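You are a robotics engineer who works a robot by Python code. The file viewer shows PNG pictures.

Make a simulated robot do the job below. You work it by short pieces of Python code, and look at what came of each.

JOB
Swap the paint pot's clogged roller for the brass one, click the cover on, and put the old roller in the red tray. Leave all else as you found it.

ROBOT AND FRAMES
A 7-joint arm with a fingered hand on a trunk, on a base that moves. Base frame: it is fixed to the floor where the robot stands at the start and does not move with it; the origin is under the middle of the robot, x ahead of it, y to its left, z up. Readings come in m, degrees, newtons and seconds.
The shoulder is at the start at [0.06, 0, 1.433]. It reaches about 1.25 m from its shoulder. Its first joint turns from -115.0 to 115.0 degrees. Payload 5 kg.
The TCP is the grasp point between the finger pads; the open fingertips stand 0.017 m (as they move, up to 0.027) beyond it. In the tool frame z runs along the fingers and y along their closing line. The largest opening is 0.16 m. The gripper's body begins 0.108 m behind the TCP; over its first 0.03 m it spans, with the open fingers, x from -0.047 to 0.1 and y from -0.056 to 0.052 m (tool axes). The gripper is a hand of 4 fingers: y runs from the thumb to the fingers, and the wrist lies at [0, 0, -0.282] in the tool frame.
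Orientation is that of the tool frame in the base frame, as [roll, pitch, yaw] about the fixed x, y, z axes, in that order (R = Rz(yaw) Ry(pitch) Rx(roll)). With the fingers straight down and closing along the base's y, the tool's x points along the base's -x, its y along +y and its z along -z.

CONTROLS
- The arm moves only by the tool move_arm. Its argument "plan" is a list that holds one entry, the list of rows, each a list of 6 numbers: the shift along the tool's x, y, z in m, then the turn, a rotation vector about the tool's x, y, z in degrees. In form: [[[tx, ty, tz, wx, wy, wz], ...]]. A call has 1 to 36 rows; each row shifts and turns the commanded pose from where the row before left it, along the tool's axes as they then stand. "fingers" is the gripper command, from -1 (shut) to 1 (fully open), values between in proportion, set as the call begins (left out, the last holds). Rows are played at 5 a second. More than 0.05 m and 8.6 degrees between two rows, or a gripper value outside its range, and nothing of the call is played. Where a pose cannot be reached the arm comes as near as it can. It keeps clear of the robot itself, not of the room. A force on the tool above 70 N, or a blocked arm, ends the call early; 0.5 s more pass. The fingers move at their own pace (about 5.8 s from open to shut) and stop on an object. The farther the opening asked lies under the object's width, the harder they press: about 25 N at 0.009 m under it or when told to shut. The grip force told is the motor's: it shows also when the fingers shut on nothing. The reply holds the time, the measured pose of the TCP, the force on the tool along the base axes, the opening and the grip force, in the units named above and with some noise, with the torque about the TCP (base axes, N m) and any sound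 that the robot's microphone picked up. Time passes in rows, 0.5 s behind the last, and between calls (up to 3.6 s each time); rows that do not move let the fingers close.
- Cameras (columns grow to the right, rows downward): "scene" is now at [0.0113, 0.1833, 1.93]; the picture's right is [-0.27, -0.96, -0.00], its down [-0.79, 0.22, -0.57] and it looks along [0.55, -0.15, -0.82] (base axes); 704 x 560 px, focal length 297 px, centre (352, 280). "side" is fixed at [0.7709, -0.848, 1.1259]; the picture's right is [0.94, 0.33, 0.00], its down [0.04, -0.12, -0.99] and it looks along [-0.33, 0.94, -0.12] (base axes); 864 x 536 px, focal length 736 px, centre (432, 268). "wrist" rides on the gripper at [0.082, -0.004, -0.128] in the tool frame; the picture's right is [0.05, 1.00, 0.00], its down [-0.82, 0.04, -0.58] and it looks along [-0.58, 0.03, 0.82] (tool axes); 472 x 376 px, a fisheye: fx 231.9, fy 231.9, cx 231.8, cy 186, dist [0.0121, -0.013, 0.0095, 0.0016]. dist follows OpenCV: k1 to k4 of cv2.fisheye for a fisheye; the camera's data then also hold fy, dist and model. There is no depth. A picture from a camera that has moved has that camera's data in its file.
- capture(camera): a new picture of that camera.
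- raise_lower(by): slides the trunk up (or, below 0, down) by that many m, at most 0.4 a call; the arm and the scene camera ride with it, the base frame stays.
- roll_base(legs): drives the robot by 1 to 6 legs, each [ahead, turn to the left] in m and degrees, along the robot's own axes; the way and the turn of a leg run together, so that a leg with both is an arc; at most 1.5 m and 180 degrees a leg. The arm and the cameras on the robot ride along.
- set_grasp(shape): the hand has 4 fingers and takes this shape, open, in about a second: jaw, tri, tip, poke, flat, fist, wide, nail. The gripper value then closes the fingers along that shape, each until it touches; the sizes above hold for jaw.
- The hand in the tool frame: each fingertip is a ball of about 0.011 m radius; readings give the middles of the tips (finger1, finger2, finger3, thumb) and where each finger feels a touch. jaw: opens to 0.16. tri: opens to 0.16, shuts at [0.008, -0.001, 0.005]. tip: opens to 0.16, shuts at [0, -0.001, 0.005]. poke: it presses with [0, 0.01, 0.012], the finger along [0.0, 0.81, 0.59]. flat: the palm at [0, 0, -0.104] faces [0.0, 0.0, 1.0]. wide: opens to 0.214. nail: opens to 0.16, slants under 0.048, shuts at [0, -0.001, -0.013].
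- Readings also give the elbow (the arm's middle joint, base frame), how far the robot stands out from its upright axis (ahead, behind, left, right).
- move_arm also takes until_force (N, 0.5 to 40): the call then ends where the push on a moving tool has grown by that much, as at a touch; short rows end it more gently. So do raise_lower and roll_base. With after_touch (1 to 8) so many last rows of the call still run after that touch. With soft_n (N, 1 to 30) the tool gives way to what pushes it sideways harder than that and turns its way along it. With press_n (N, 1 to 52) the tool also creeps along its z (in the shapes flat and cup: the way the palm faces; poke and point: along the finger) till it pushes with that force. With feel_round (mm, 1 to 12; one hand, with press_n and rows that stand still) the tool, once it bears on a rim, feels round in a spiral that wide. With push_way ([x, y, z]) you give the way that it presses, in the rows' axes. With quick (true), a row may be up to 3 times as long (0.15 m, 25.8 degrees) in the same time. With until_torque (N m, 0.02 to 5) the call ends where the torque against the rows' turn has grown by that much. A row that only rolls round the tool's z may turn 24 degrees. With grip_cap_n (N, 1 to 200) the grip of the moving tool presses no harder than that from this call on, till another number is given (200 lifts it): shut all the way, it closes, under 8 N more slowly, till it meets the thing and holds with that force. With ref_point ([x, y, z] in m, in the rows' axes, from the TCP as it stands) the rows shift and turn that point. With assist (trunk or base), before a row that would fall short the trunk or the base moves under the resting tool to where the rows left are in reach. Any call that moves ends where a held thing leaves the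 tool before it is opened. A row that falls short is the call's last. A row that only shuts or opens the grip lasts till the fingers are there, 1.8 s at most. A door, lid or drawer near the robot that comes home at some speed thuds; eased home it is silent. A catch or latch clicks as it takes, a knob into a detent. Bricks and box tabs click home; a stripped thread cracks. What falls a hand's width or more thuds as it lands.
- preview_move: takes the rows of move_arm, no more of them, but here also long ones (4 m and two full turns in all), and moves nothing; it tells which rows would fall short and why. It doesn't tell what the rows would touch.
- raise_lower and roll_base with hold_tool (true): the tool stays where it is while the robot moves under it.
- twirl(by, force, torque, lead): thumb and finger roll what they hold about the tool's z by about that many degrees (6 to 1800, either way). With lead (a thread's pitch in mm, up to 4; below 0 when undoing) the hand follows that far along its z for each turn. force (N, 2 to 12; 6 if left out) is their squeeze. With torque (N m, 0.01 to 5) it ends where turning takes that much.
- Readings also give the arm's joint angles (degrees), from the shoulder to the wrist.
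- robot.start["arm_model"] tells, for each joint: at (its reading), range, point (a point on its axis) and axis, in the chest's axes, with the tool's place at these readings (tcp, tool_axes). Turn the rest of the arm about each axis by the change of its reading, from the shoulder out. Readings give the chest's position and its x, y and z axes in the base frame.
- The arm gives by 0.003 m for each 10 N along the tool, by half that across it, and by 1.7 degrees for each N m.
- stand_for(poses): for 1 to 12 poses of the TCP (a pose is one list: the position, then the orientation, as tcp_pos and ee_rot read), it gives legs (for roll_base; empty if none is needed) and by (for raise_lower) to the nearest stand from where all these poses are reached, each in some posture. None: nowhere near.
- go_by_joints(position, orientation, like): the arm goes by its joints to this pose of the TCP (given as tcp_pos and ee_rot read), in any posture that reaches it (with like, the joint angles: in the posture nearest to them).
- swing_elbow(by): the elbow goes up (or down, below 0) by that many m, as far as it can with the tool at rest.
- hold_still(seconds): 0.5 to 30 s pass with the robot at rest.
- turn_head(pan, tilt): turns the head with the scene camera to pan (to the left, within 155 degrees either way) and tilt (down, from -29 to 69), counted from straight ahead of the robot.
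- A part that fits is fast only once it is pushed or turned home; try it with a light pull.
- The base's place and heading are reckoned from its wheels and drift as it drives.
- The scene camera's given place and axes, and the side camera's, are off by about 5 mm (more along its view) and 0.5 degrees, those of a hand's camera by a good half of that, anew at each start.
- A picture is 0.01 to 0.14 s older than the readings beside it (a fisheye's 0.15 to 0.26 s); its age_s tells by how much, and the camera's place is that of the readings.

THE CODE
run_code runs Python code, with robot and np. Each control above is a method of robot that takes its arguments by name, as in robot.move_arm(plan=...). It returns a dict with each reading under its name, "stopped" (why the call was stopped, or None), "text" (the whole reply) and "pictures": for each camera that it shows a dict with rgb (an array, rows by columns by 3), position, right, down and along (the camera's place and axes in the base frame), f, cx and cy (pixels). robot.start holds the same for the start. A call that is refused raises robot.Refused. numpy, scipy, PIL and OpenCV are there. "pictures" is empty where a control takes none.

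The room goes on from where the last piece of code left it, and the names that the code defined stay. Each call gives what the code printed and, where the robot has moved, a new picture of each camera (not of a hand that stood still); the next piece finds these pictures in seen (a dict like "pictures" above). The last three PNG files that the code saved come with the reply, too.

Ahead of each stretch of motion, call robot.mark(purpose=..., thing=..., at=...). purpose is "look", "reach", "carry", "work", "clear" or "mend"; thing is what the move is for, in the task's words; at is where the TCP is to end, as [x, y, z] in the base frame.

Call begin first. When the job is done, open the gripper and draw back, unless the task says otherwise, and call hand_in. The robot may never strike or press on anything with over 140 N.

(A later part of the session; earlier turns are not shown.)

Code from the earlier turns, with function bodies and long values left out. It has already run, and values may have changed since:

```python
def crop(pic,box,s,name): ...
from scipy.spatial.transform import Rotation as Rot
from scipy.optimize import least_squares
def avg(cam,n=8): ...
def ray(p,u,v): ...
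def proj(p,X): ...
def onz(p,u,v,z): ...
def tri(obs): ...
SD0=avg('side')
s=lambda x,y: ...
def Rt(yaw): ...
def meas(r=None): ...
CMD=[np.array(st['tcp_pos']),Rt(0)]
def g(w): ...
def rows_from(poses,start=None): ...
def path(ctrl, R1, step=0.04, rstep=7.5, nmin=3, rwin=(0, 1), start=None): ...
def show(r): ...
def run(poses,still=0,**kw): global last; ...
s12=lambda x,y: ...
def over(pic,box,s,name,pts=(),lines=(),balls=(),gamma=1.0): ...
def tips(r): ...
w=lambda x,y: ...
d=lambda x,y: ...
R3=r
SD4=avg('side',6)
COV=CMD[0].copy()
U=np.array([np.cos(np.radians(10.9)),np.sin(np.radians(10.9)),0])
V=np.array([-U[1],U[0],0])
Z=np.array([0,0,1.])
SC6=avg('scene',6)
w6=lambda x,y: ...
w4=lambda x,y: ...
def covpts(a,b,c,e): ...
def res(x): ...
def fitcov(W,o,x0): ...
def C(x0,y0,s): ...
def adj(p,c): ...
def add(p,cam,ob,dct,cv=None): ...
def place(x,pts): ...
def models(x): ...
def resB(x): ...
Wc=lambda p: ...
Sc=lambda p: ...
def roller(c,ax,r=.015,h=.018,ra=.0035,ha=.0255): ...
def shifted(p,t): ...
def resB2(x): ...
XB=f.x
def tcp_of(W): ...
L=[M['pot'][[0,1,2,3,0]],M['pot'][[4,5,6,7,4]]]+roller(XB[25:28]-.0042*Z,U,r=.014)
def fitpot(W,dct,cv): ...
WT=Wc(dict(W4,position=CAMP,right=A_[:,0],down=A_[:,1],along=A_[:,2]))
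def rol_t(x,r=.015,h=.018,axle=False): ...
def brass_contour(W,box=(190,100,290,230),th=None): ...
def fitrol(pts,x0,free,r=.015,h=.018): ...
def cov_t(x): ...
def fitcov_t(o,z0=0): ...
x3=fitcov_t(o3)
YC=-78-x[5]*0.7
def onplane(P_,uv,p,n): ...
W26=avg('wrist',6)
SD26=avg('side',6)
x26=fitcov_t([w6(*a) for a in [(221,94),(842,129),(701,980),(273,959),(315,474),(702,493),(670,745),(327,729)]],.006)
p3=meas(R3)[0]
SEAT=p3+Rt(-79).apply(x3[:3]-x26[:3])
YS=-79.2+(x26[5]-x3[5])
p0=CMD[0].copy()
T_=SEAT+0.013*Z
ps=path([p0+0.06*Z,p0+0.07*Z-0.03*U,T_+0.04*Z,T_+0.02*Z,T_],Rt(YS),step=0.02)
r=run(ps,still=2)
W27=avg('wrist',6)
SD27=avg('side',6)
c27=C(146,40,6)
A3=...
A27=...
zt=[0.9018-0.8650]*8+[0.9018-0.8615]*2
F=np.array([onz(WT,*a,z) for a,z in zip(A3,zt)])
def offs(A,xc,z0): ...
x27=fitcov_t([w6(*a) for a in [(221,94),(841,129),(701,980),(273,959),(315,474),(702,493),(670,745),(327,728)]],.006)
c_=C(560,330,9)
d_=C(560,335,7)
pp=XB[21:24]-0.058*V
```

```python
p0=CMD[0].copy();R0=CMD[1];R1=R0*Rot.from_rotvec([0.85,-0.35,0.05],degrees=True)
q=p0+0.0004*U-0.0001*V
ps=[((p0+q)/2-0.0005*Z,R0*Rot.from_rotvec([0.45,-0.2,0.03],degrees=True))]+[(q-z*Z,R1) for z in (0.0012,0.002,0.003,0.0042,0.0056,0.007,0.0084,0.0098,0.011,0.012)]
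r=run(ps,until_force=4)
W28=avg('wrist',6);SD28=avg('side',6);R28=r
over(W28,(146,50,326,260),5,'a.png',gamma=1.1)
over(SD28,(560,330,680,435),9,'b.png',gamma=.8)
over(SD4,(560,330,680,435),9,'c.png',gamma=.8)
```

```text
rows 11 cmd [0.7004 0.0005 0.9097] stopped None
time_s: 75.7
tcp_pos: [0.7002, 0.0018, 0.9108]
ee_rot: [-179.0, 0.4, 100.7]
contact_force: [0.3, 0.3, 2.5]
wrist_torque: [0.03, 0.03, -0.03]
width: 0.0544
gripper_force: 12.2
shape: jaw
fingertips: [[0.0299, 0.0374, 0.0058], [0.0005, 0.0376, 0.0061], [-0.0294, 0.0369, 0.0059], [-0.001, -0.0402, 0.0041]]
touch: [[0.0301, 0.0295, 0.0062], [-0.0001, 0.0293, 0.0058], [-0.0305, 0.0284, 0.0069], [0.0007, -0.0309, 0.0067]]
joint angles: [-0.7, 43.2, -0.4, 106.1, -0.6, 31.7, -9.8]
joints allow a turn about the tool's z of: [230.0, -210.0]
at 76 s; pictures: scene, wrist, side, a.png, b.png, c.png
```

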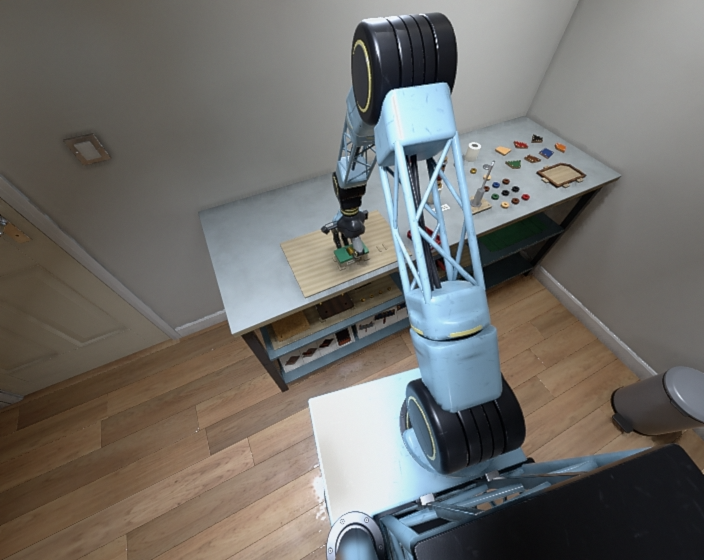

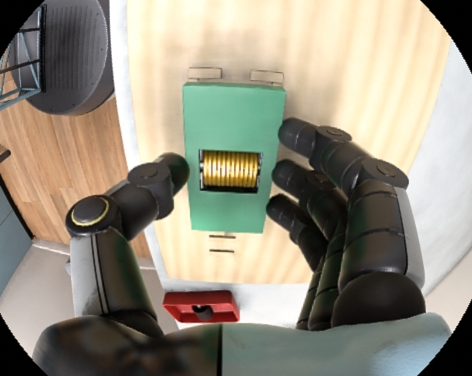

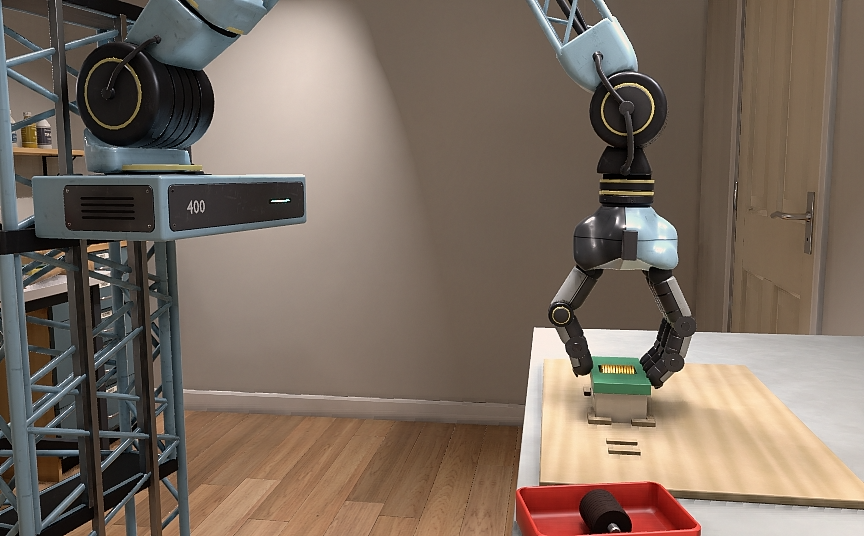

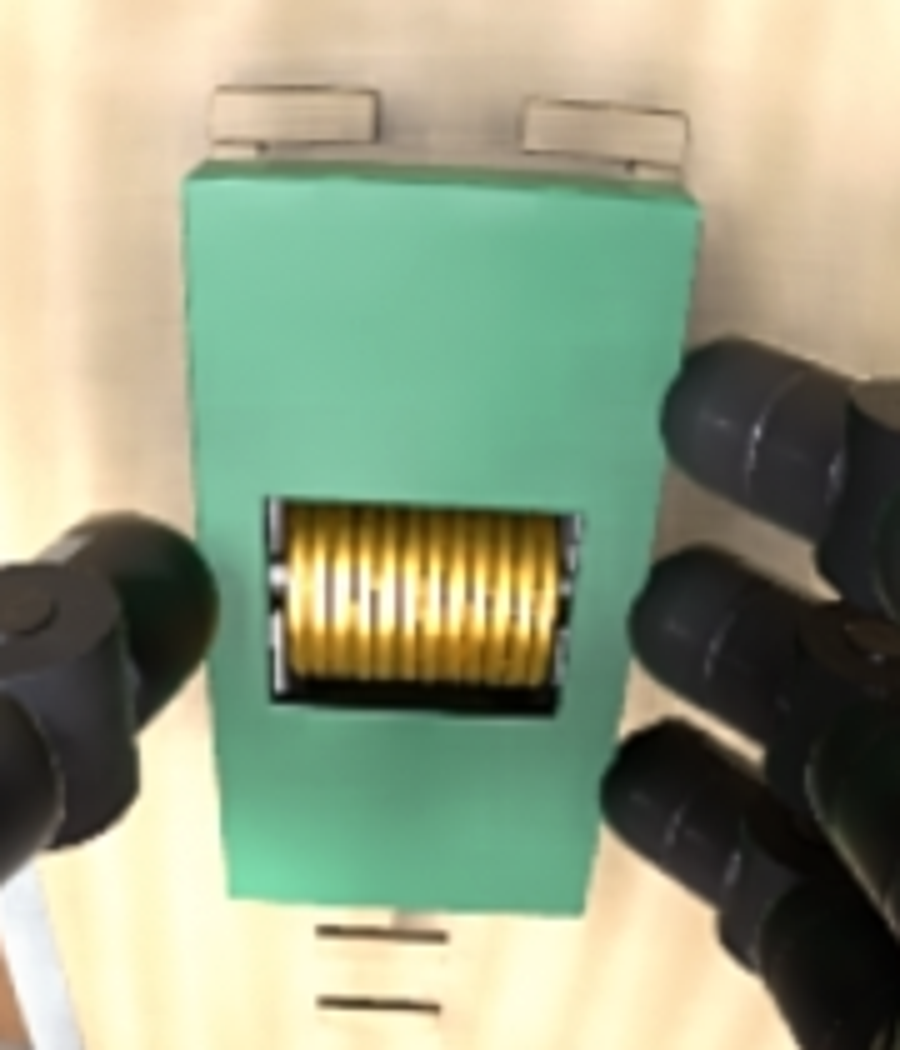

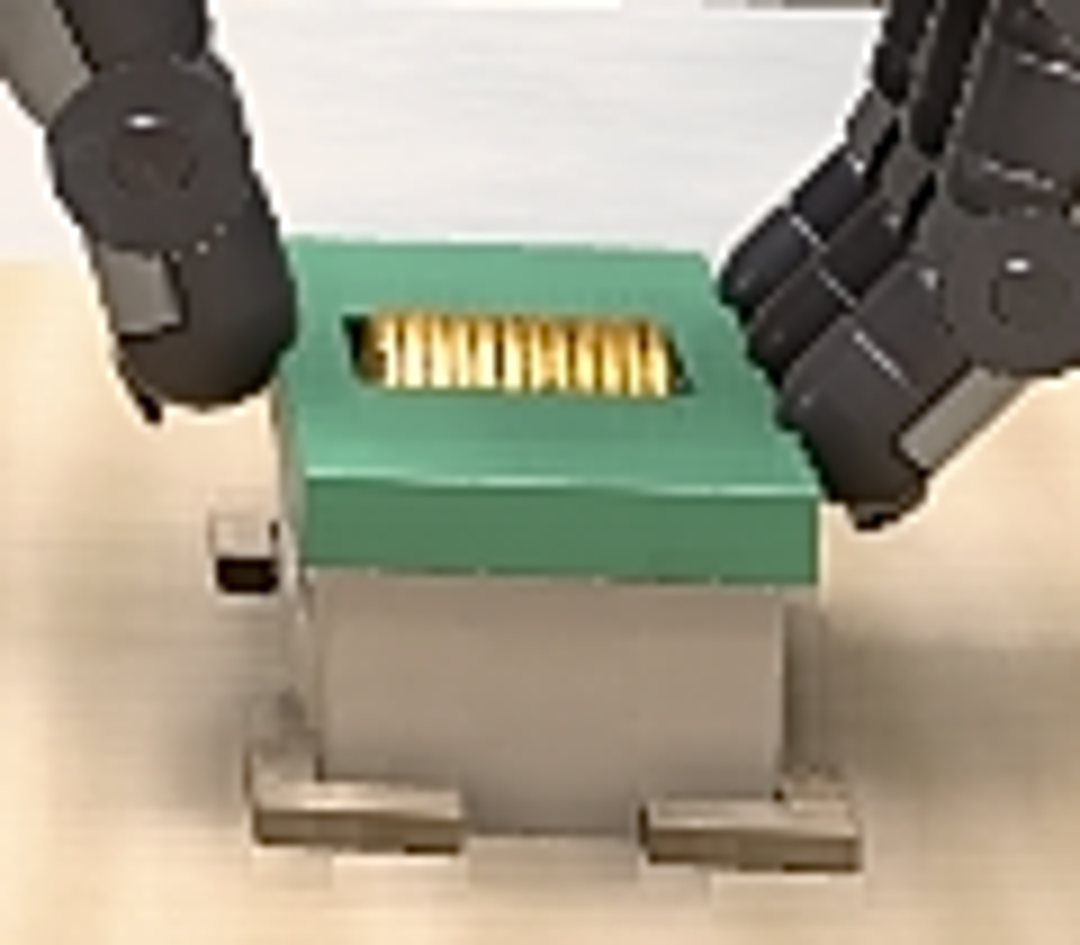

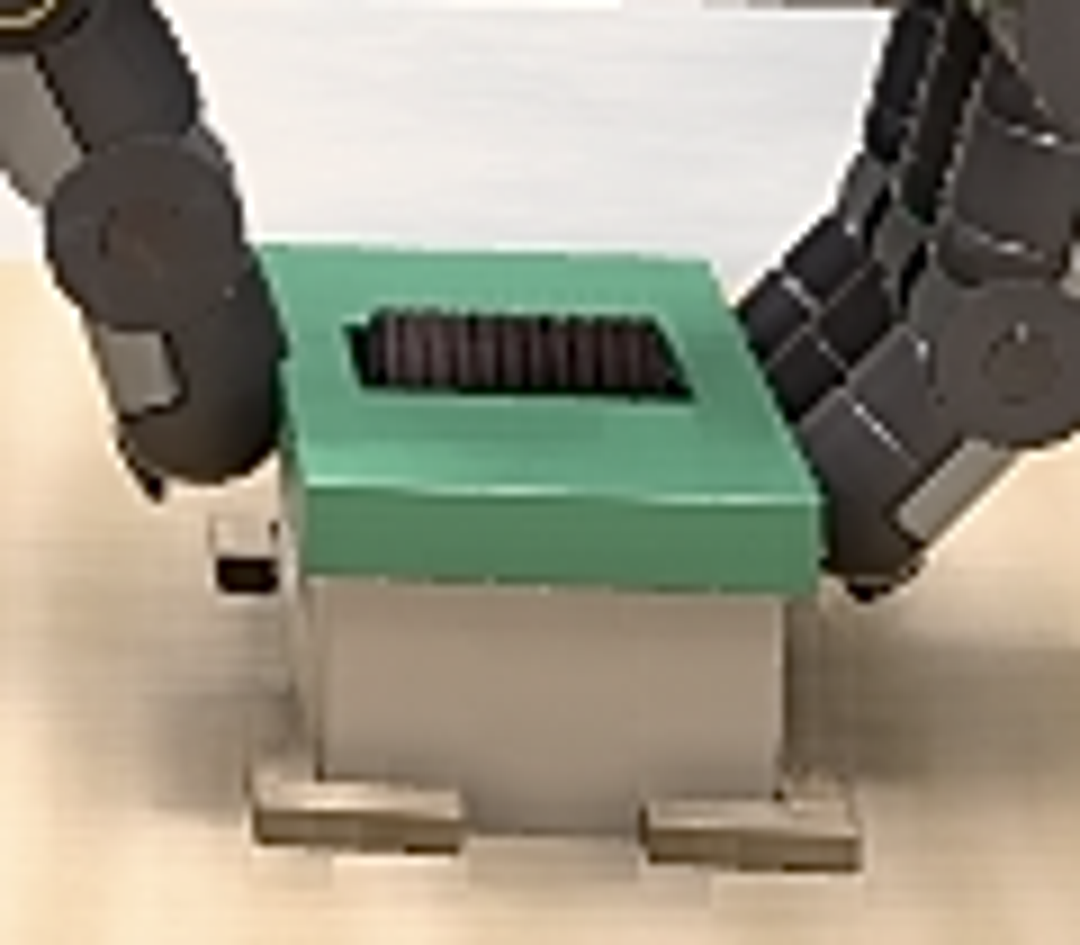

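```python
p0=CMD[0].copy()
robot.mark(purpose='work',thing="paint pot's cover",at=list(p0-0.001*Z))
r=run([(p0-z*Z,R1) for z in (0.0008,0.0016,0.0024,0.0032,0.004)],still=2,until_force=16,grip_cap_n=18)
W29=avg('wrist',6);SD29=avg('side',6);R29=r
over(W29,(146,50,326,260),5,'a.png',gamma=1.1)
over(SD29,(560,330,680,435),9,'b.png',gamma=.8)
```

```text
rows 7 cmd [0.7004 0.0005 0.9057] stopped None
time_s: 77.3
tcp_pos: [0.7016, 0.0011, 0.9098]
ee_rot: [-179.0, 0.4, 100.7]
contact_force: [-0.2, 0.3, 10.3]
mean force: [-0.83, 0.7, 9.54]
wrist_torque: [0.0, 0.03, 0.03]
width: 0.0547
gripper_force: 18.0
shape: jaw
fingertips: [[0.0299, 0.0374, 0.0058], [0.0005, 0.0376, 0.0061], [-0.0294, 0.0369, 0.0059], [-0.001, -0.0402, 0.0041]]
touch: [[0.0301, 0.0285, 0.0063], [-0.0002, 0.0288, 0.006], [-0.0297, 0.0289, 0.0062], [-0.0005, -0.0309, 0.0079]]
joint angles: [-0.7, 43.3, -0.4, 106.0, -0.6, 31.6, -9.8]
joints allow a turn about the tool's z of: [230.0, -210.0]
at 77 s; pictures: scene, wrist, side, a.png, b.png
```

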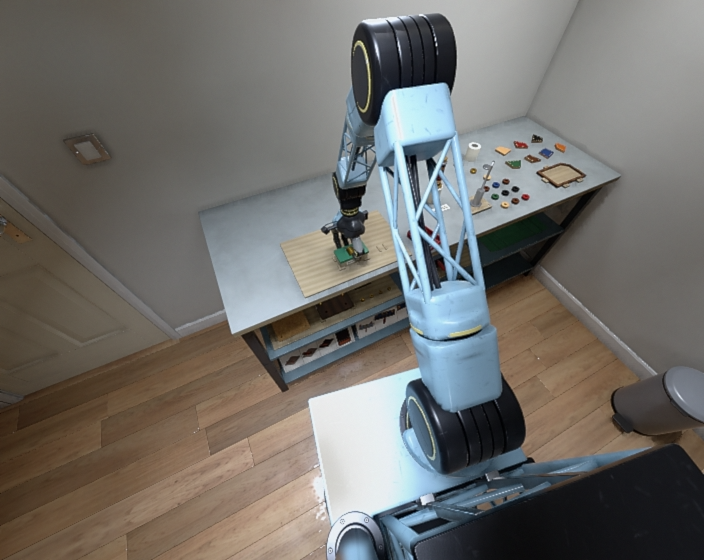

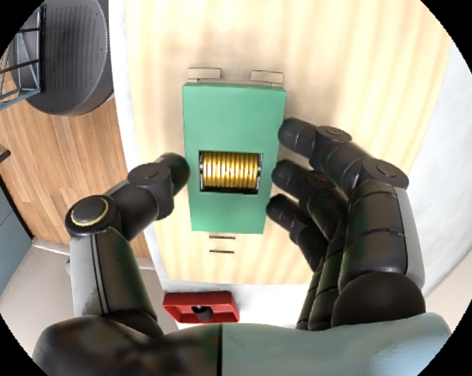

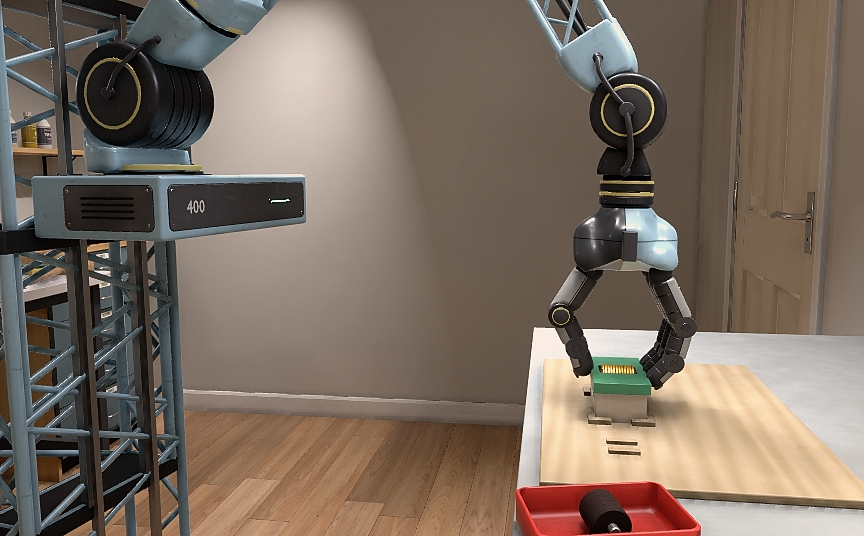

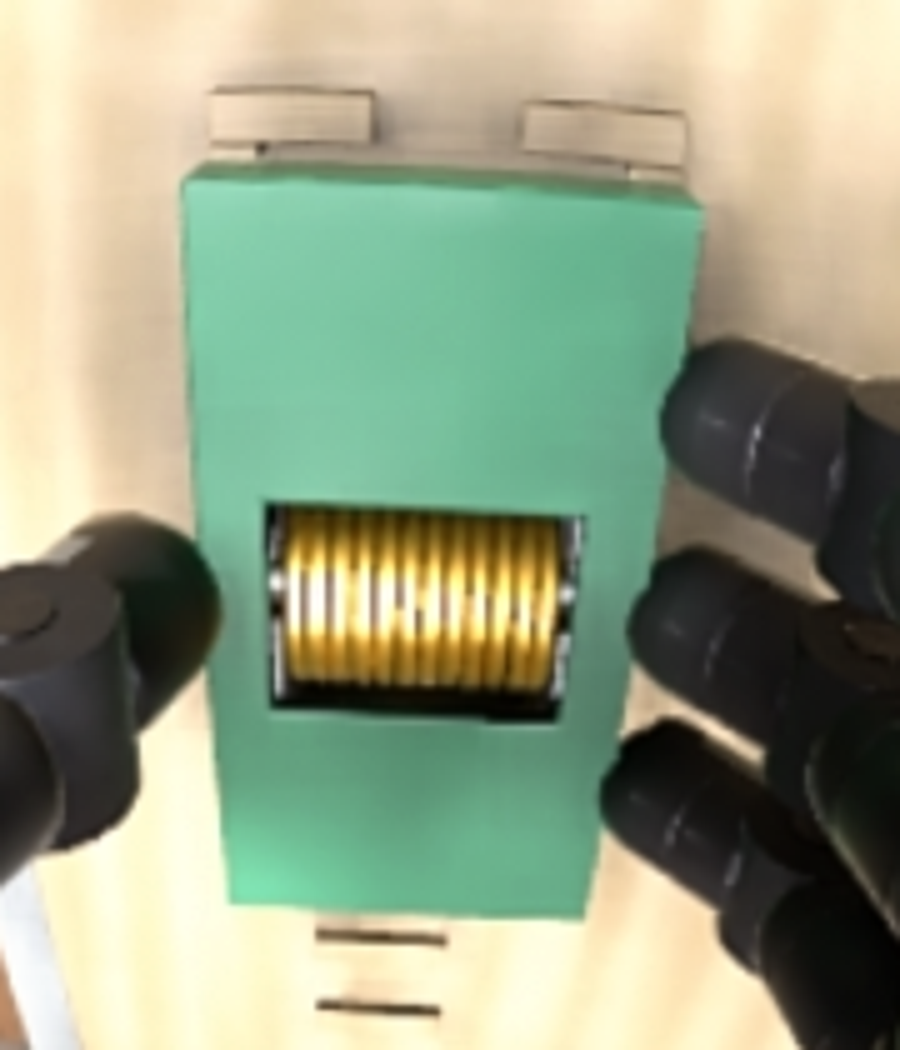

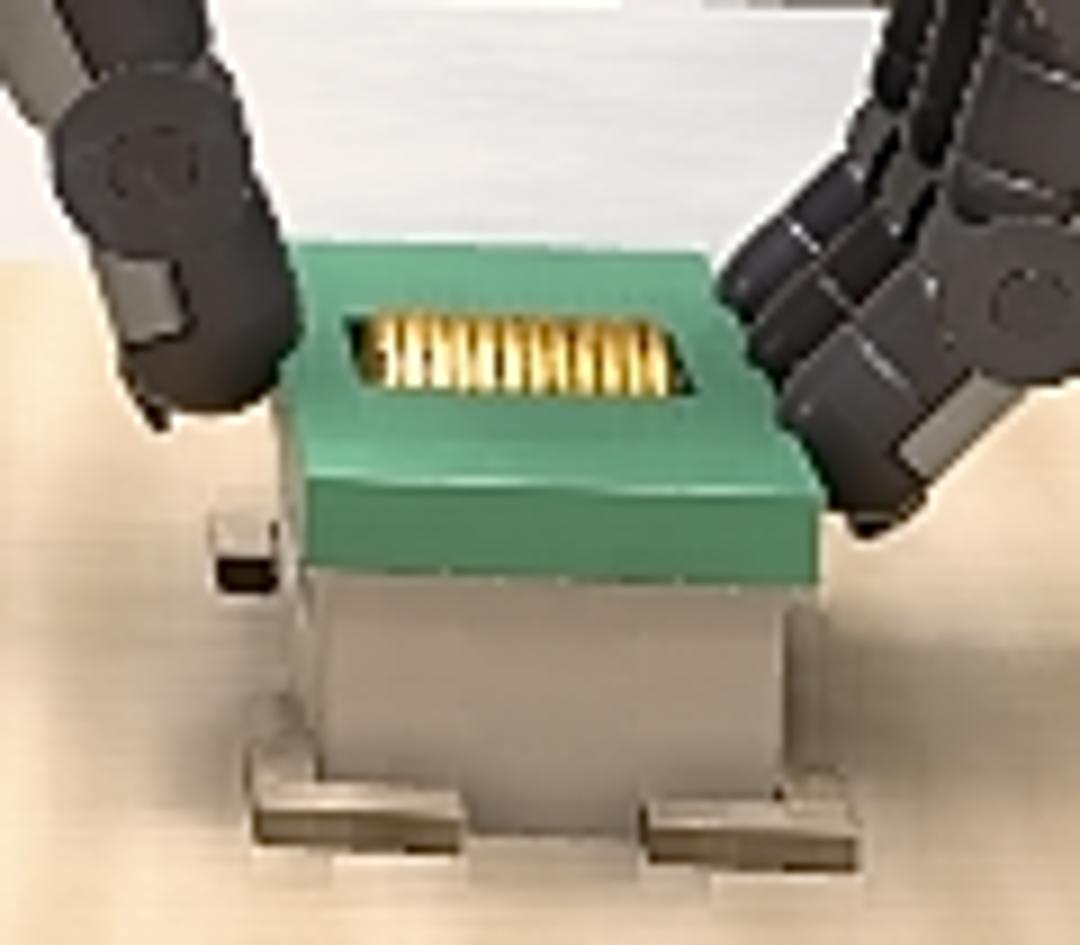

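```python
p0=CMD[0].copy()
r=run([(p0-z*Z,R1) for z in (0.001,0.002,0.003,0.004,0.005)],still=2,until_force=16,grip_cap_n=24)
W30=avg('wrist',6);SD30=avg('side',6);R30=r
over(W30,(146,50,326,260),5,'a.png',gamma=1.1)
over(SD30,(560,330,680,435),9,'b.png',gamma=.8)
```

```text
rows 7 cmd [0.7004 0.0005 0.9007] stopped None
time_s: 78.9
tcp_pos: [0.7005, 0.0021, 0.909]
ee_rot: [-179.0, 0.4, 100.7]
contact_force: [-2.2, 0.1, 17.6]
mean force: [-2.07, 1.15, 17.13]
wrist_torque: [0.0, 0.02, 0.02]
width: 0.0549
gripper_force: 23.8
shape: jaw
fingertips: [[0.0299, 0.0374, 0.0058], [0.0005, 0.0376, 0.0061], [-0.0294, 0.0369, 0.0059], [-0.001, -0.0402, 0.0041]]
touch: [[0.0299, 0.0294, 0.0051], [-0.0004, 0.0289, 0.006], [-0.0304, 0.0285, 0.0064], [-0.0002, -0.0303, 0.0065]]
joint angles: [-0.7, 43.5, -0.4, 106.0, -0.6, 31.4, -9.8]
joints allow a turn about the tool's z of: [230.0, -210.0]
heard: snap
at 79 s; pictures: scene, wrist, side, a.png, b.png
```

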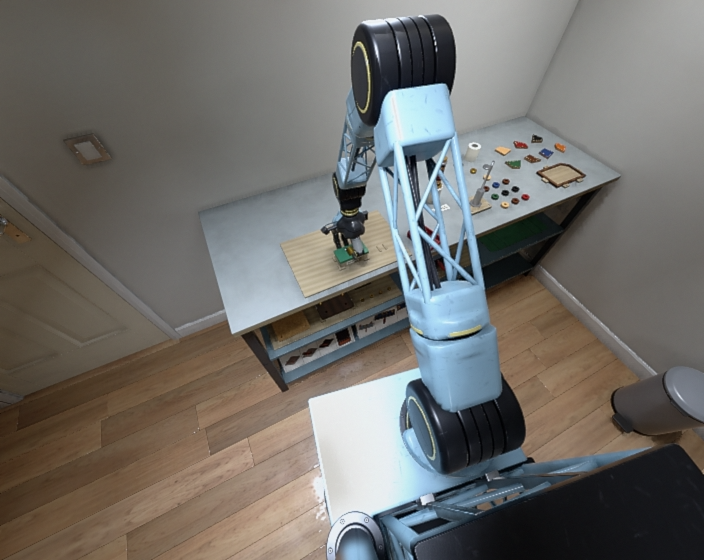

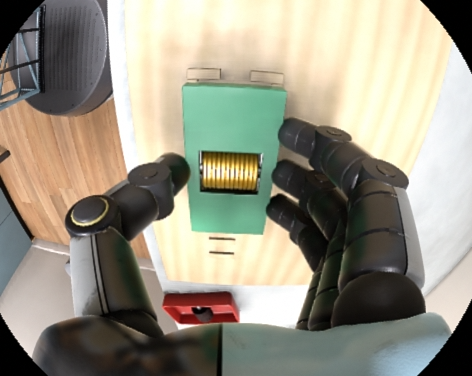

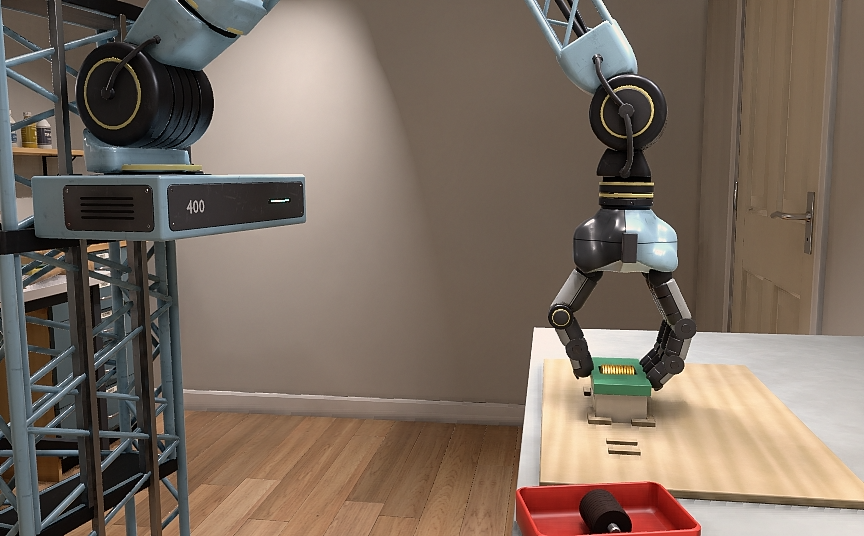

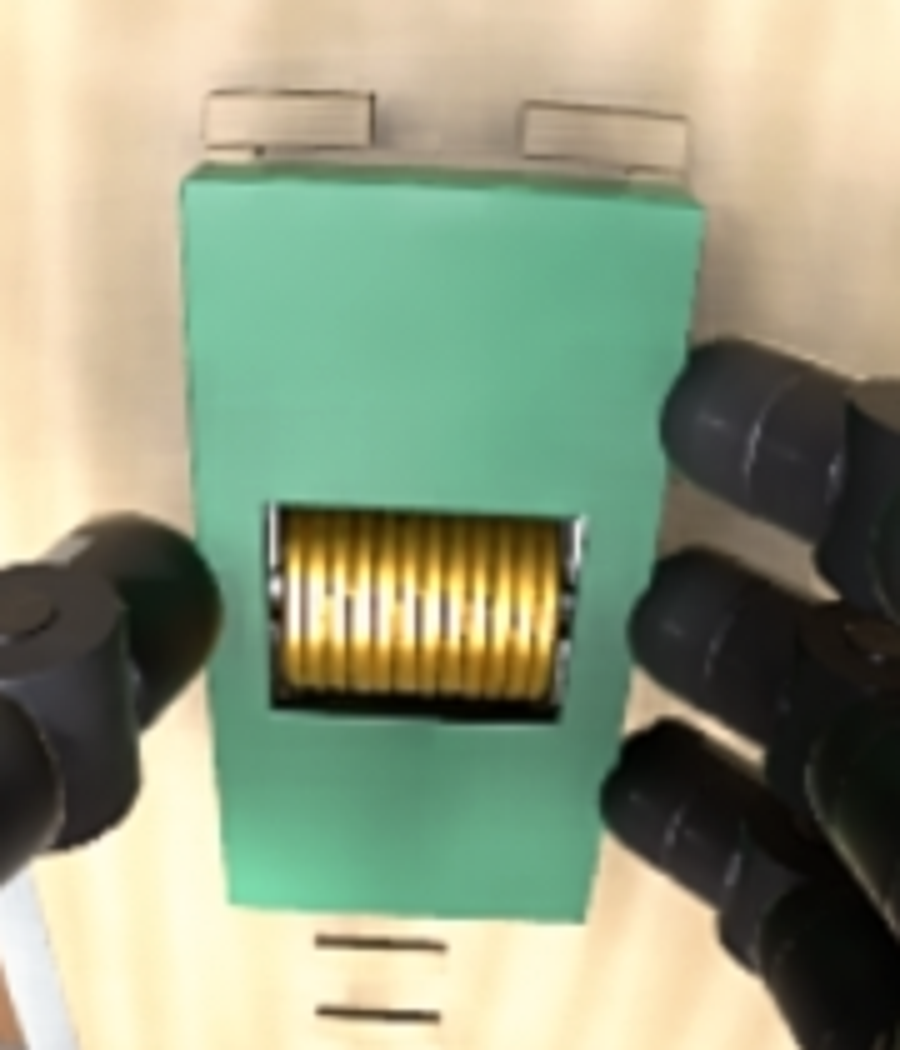

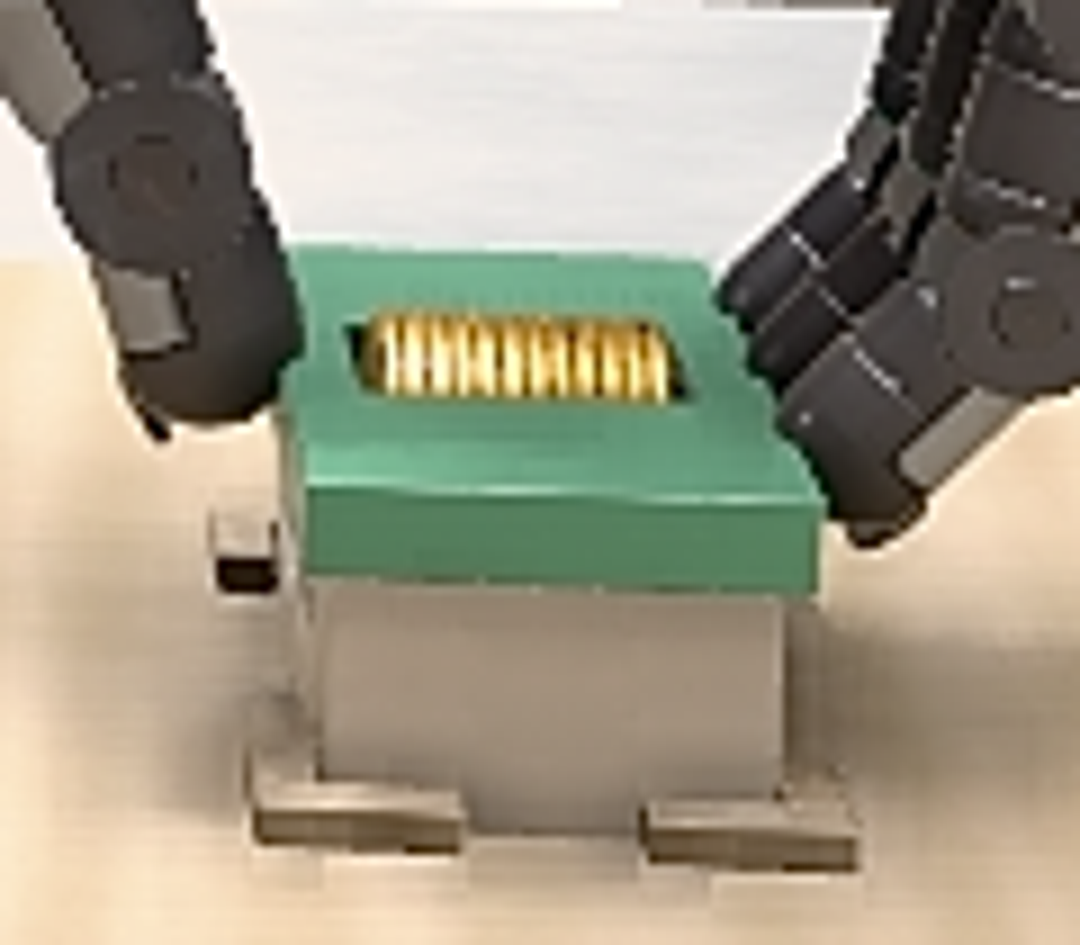

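```python
p0=CMD[0].copy()
robot.mark(purpose='work',thing="paint pot's cover",at=[p0[0],p0[1],0.909])
r=run([(np.r_[p0[:2],z],R1) for z in (0.903,0.9055,0.9075,0.9086,0.9093)],still=3,grip_cap_n=14)
SD31=avg('side',6)
over(SD31,(560,330,680,435),9,'b.png',gamma=.8)
```

```text
rows 8 cmd [0.7004 0.0005 0.9093] stopped None
time_s: 80.6
tcp_pos: [0.7012, 0.0022, 0.9113]
ee_rot: [-179.0, 0.5, 100.7]
contact_force: [0.0, 3.2, 3.1]
mean force: [0.64, 1.63, 2.91]
wrist_torque: [0.01, 0.02, 0.01]
width: 0.0546
gripper_force: 13.9
shape: jaw
fingertips: [[0.0299, 0.0374, 0.0058], [0.0005, 0.0376, 0.0061], [-0.0302, 0.0387, 0.0061], [-0.001, -0.0402, 0.0041]]
touch: [[0.0299, 0.0294, 0.0067], [-0.0001, 0.0293, 0.0064], [-0.0303, 0.0284, 0.0061], [-0.0003, -0.0316, 0.0072]]
joint angles: [-0.6, 43.3, -0.3, 106.1, -0.6, 31.6, -9.9]
joints allow a turn about the tool's z of: [230.0, -210.0]
at 81 s; pictures: scene, wrist, side, b.png
```

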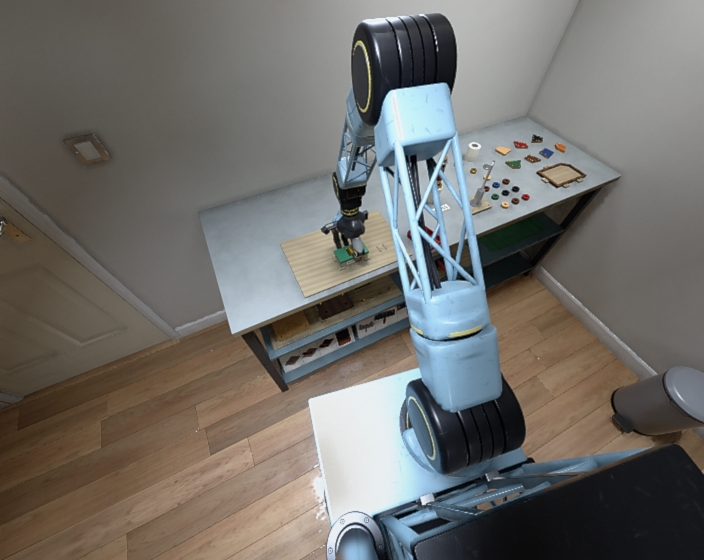

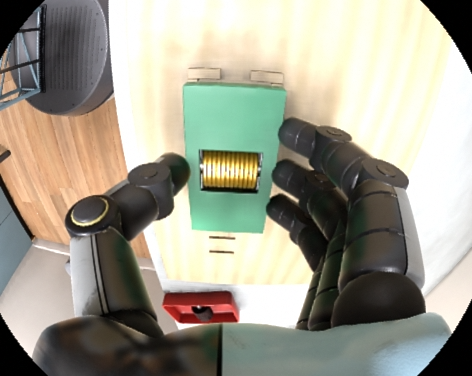

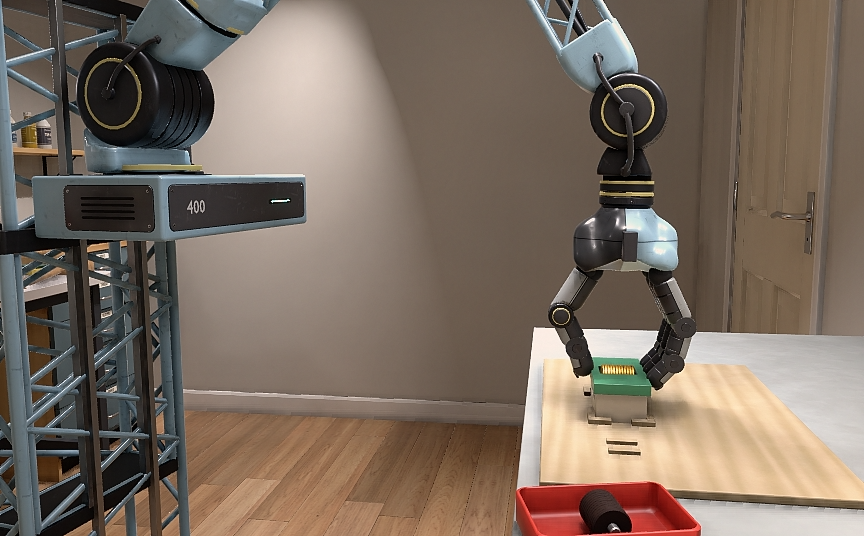

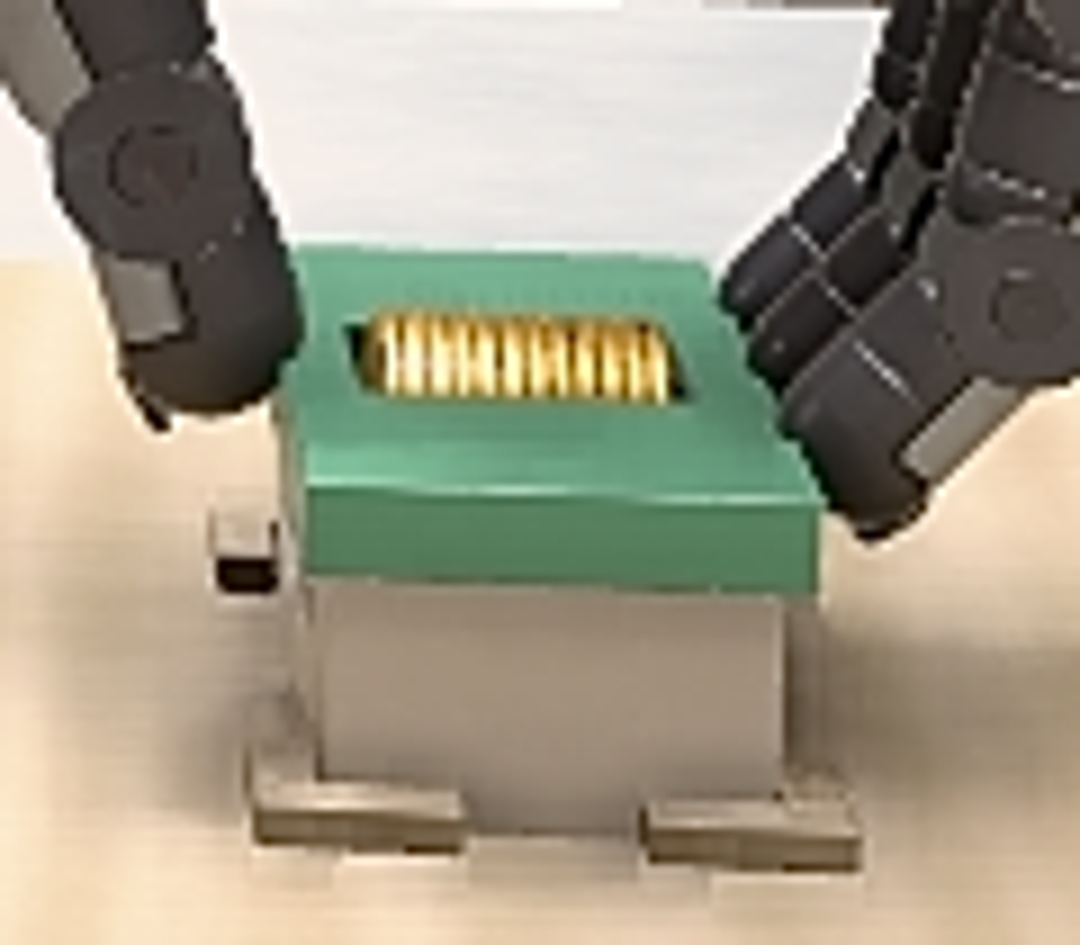

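```python
p0=CMD[0].copy()
r=run([(p0+z*Z,R1) for z in (0.001,0.0019,0.0026)],still=3)
SD32=avg('side',6)
over(SD32,(560,330,680,435),9,'b.png',gamma=.8)
```

```text
rows 6 cmd [0.7004 0.0005 0.9119] stopped None
time_s: 81.9
tcp_pos: [0.7011, 0.0018, 0.9113]
ee_rot: [-179.0, 0.5, 100.7]
contact_force: [-0.2, -0.2, -1.6]
mean force: [0.02, -0.3, -2.55]
wrist_torque: [0.02, 0.07, 0.03]
width: 0.0542
gripper_force: 14.1
shape: jaw
fingertips: [[0.0299, 0.0374, 0.0058], [0.0005, 0.0376, 0.0061], [-0.03, 0.0362, 0.0068], [-0.001, -0.0402, 0.0041]]
touch: [[0.0297, 0.0288, 0.0066], [-0.0001, 0.0293, 0.0068], [-0.0305, 0.0292, 0.0071], [0.0, -0.0314, 0.0076]]
joint angles: [-0.7, 43.2, -0.4, 106.1, -0.6, 31.7, -9.7]
joints allow a turn about the tool's z of: [230.0, -210.0]
at 82 s; pictures: scene, wrist, side, b.png
```

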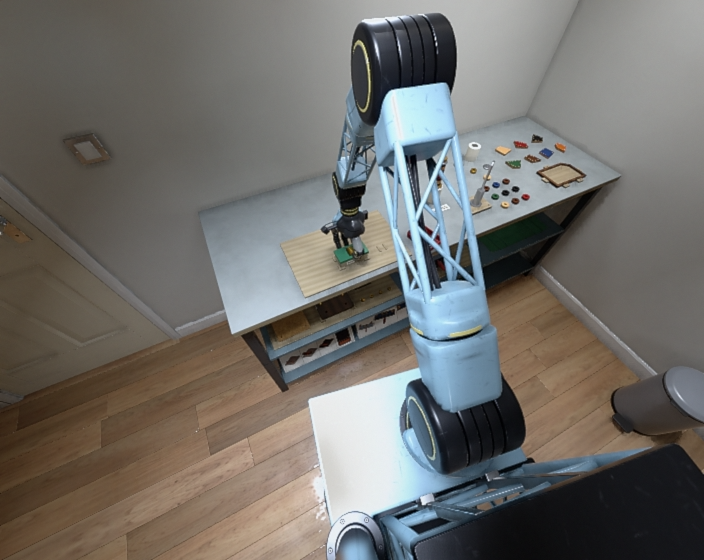

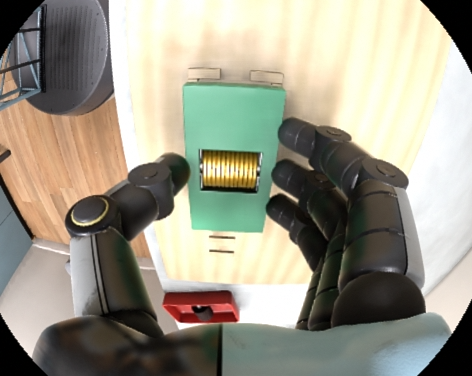

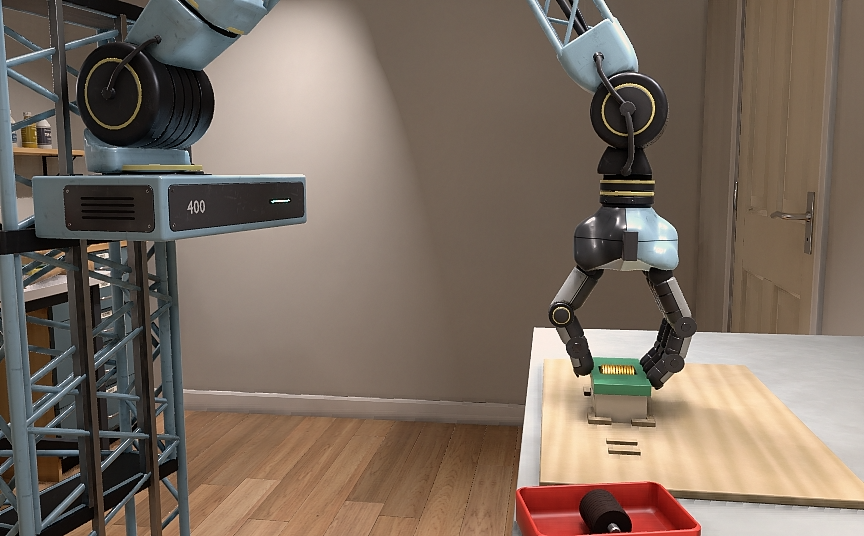

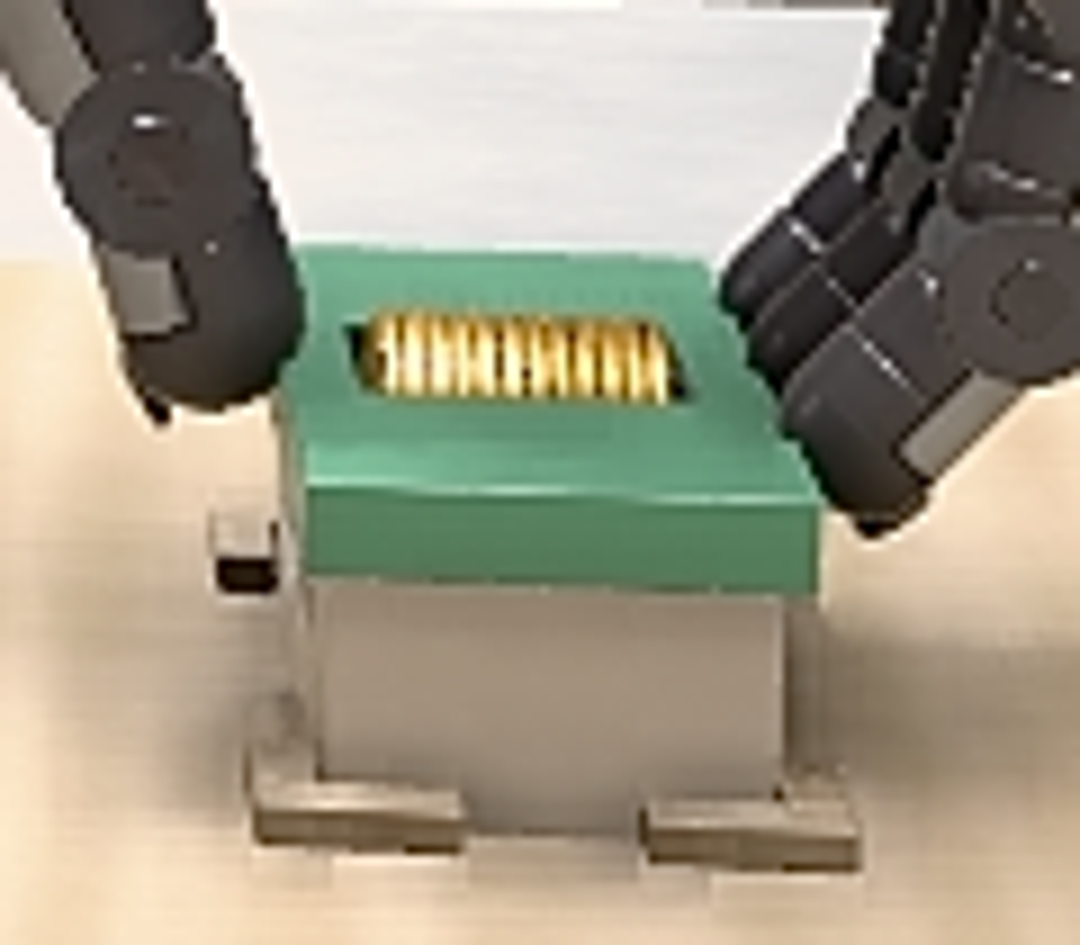

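```python
p0=CMD[0].copy();E=p0+0.13*Z-0.06*U
robot.mark(purpose='clear',thing="paint pot's cover",at=list(E))
ps=[(p0-0.0003*i*Z,R1) for i in (1,2,2,1)]
ps+=path([p0+0.09*Z,E],Rt(-79),step=0.015,start=ps[-1])
r=run(ps,fingers=1.0)
W33=avg('wrist',4);SD33=avg('side',6);SC33=avg('scene',6)
a=np.hstack([SD0['rgb'][340:440,570:670],SD33['rgb'][340:440,570:670]]);crop(a,(0,0,200,100),7,'a.png')
a=np.vstack([SC6['rgb'][120:300,270:630],SC33['rgb'][120:300,270:630]]);crop(a,(0,0,360,360),3,'b.png')
```

```text
rows 18 cmd [ 0.6415 -0.0108  1.0419] stopped None
time_s: 88.0
tcp_pos: [0.6418, -0.0118, 1.0424]
ee_rot: [-179.9, 0.2, 100.7]
contact_force: [0.3, -0.2, 0.0]
wrist_torque: [0.03, 0.0, 0.02]
width: 0.1591
gripper_force: 0.1
shape: jaw
fingertips: [[0.03, 0.0903, 0.0061], [0.0003, 0.0897, 0.0062], [-0.0303, 0.092, 0.0062], [-0.0005, -0.0929, 0.0041]]
joint angles: [1.0, 26.7, 0.1, 115.0, -0.4, 38.4, -11.3]
joints allow a turn about the tool's z of: [240.0, -210.0]
at 88 s; pictures: scene, wrist, side, a.png, b.png
```

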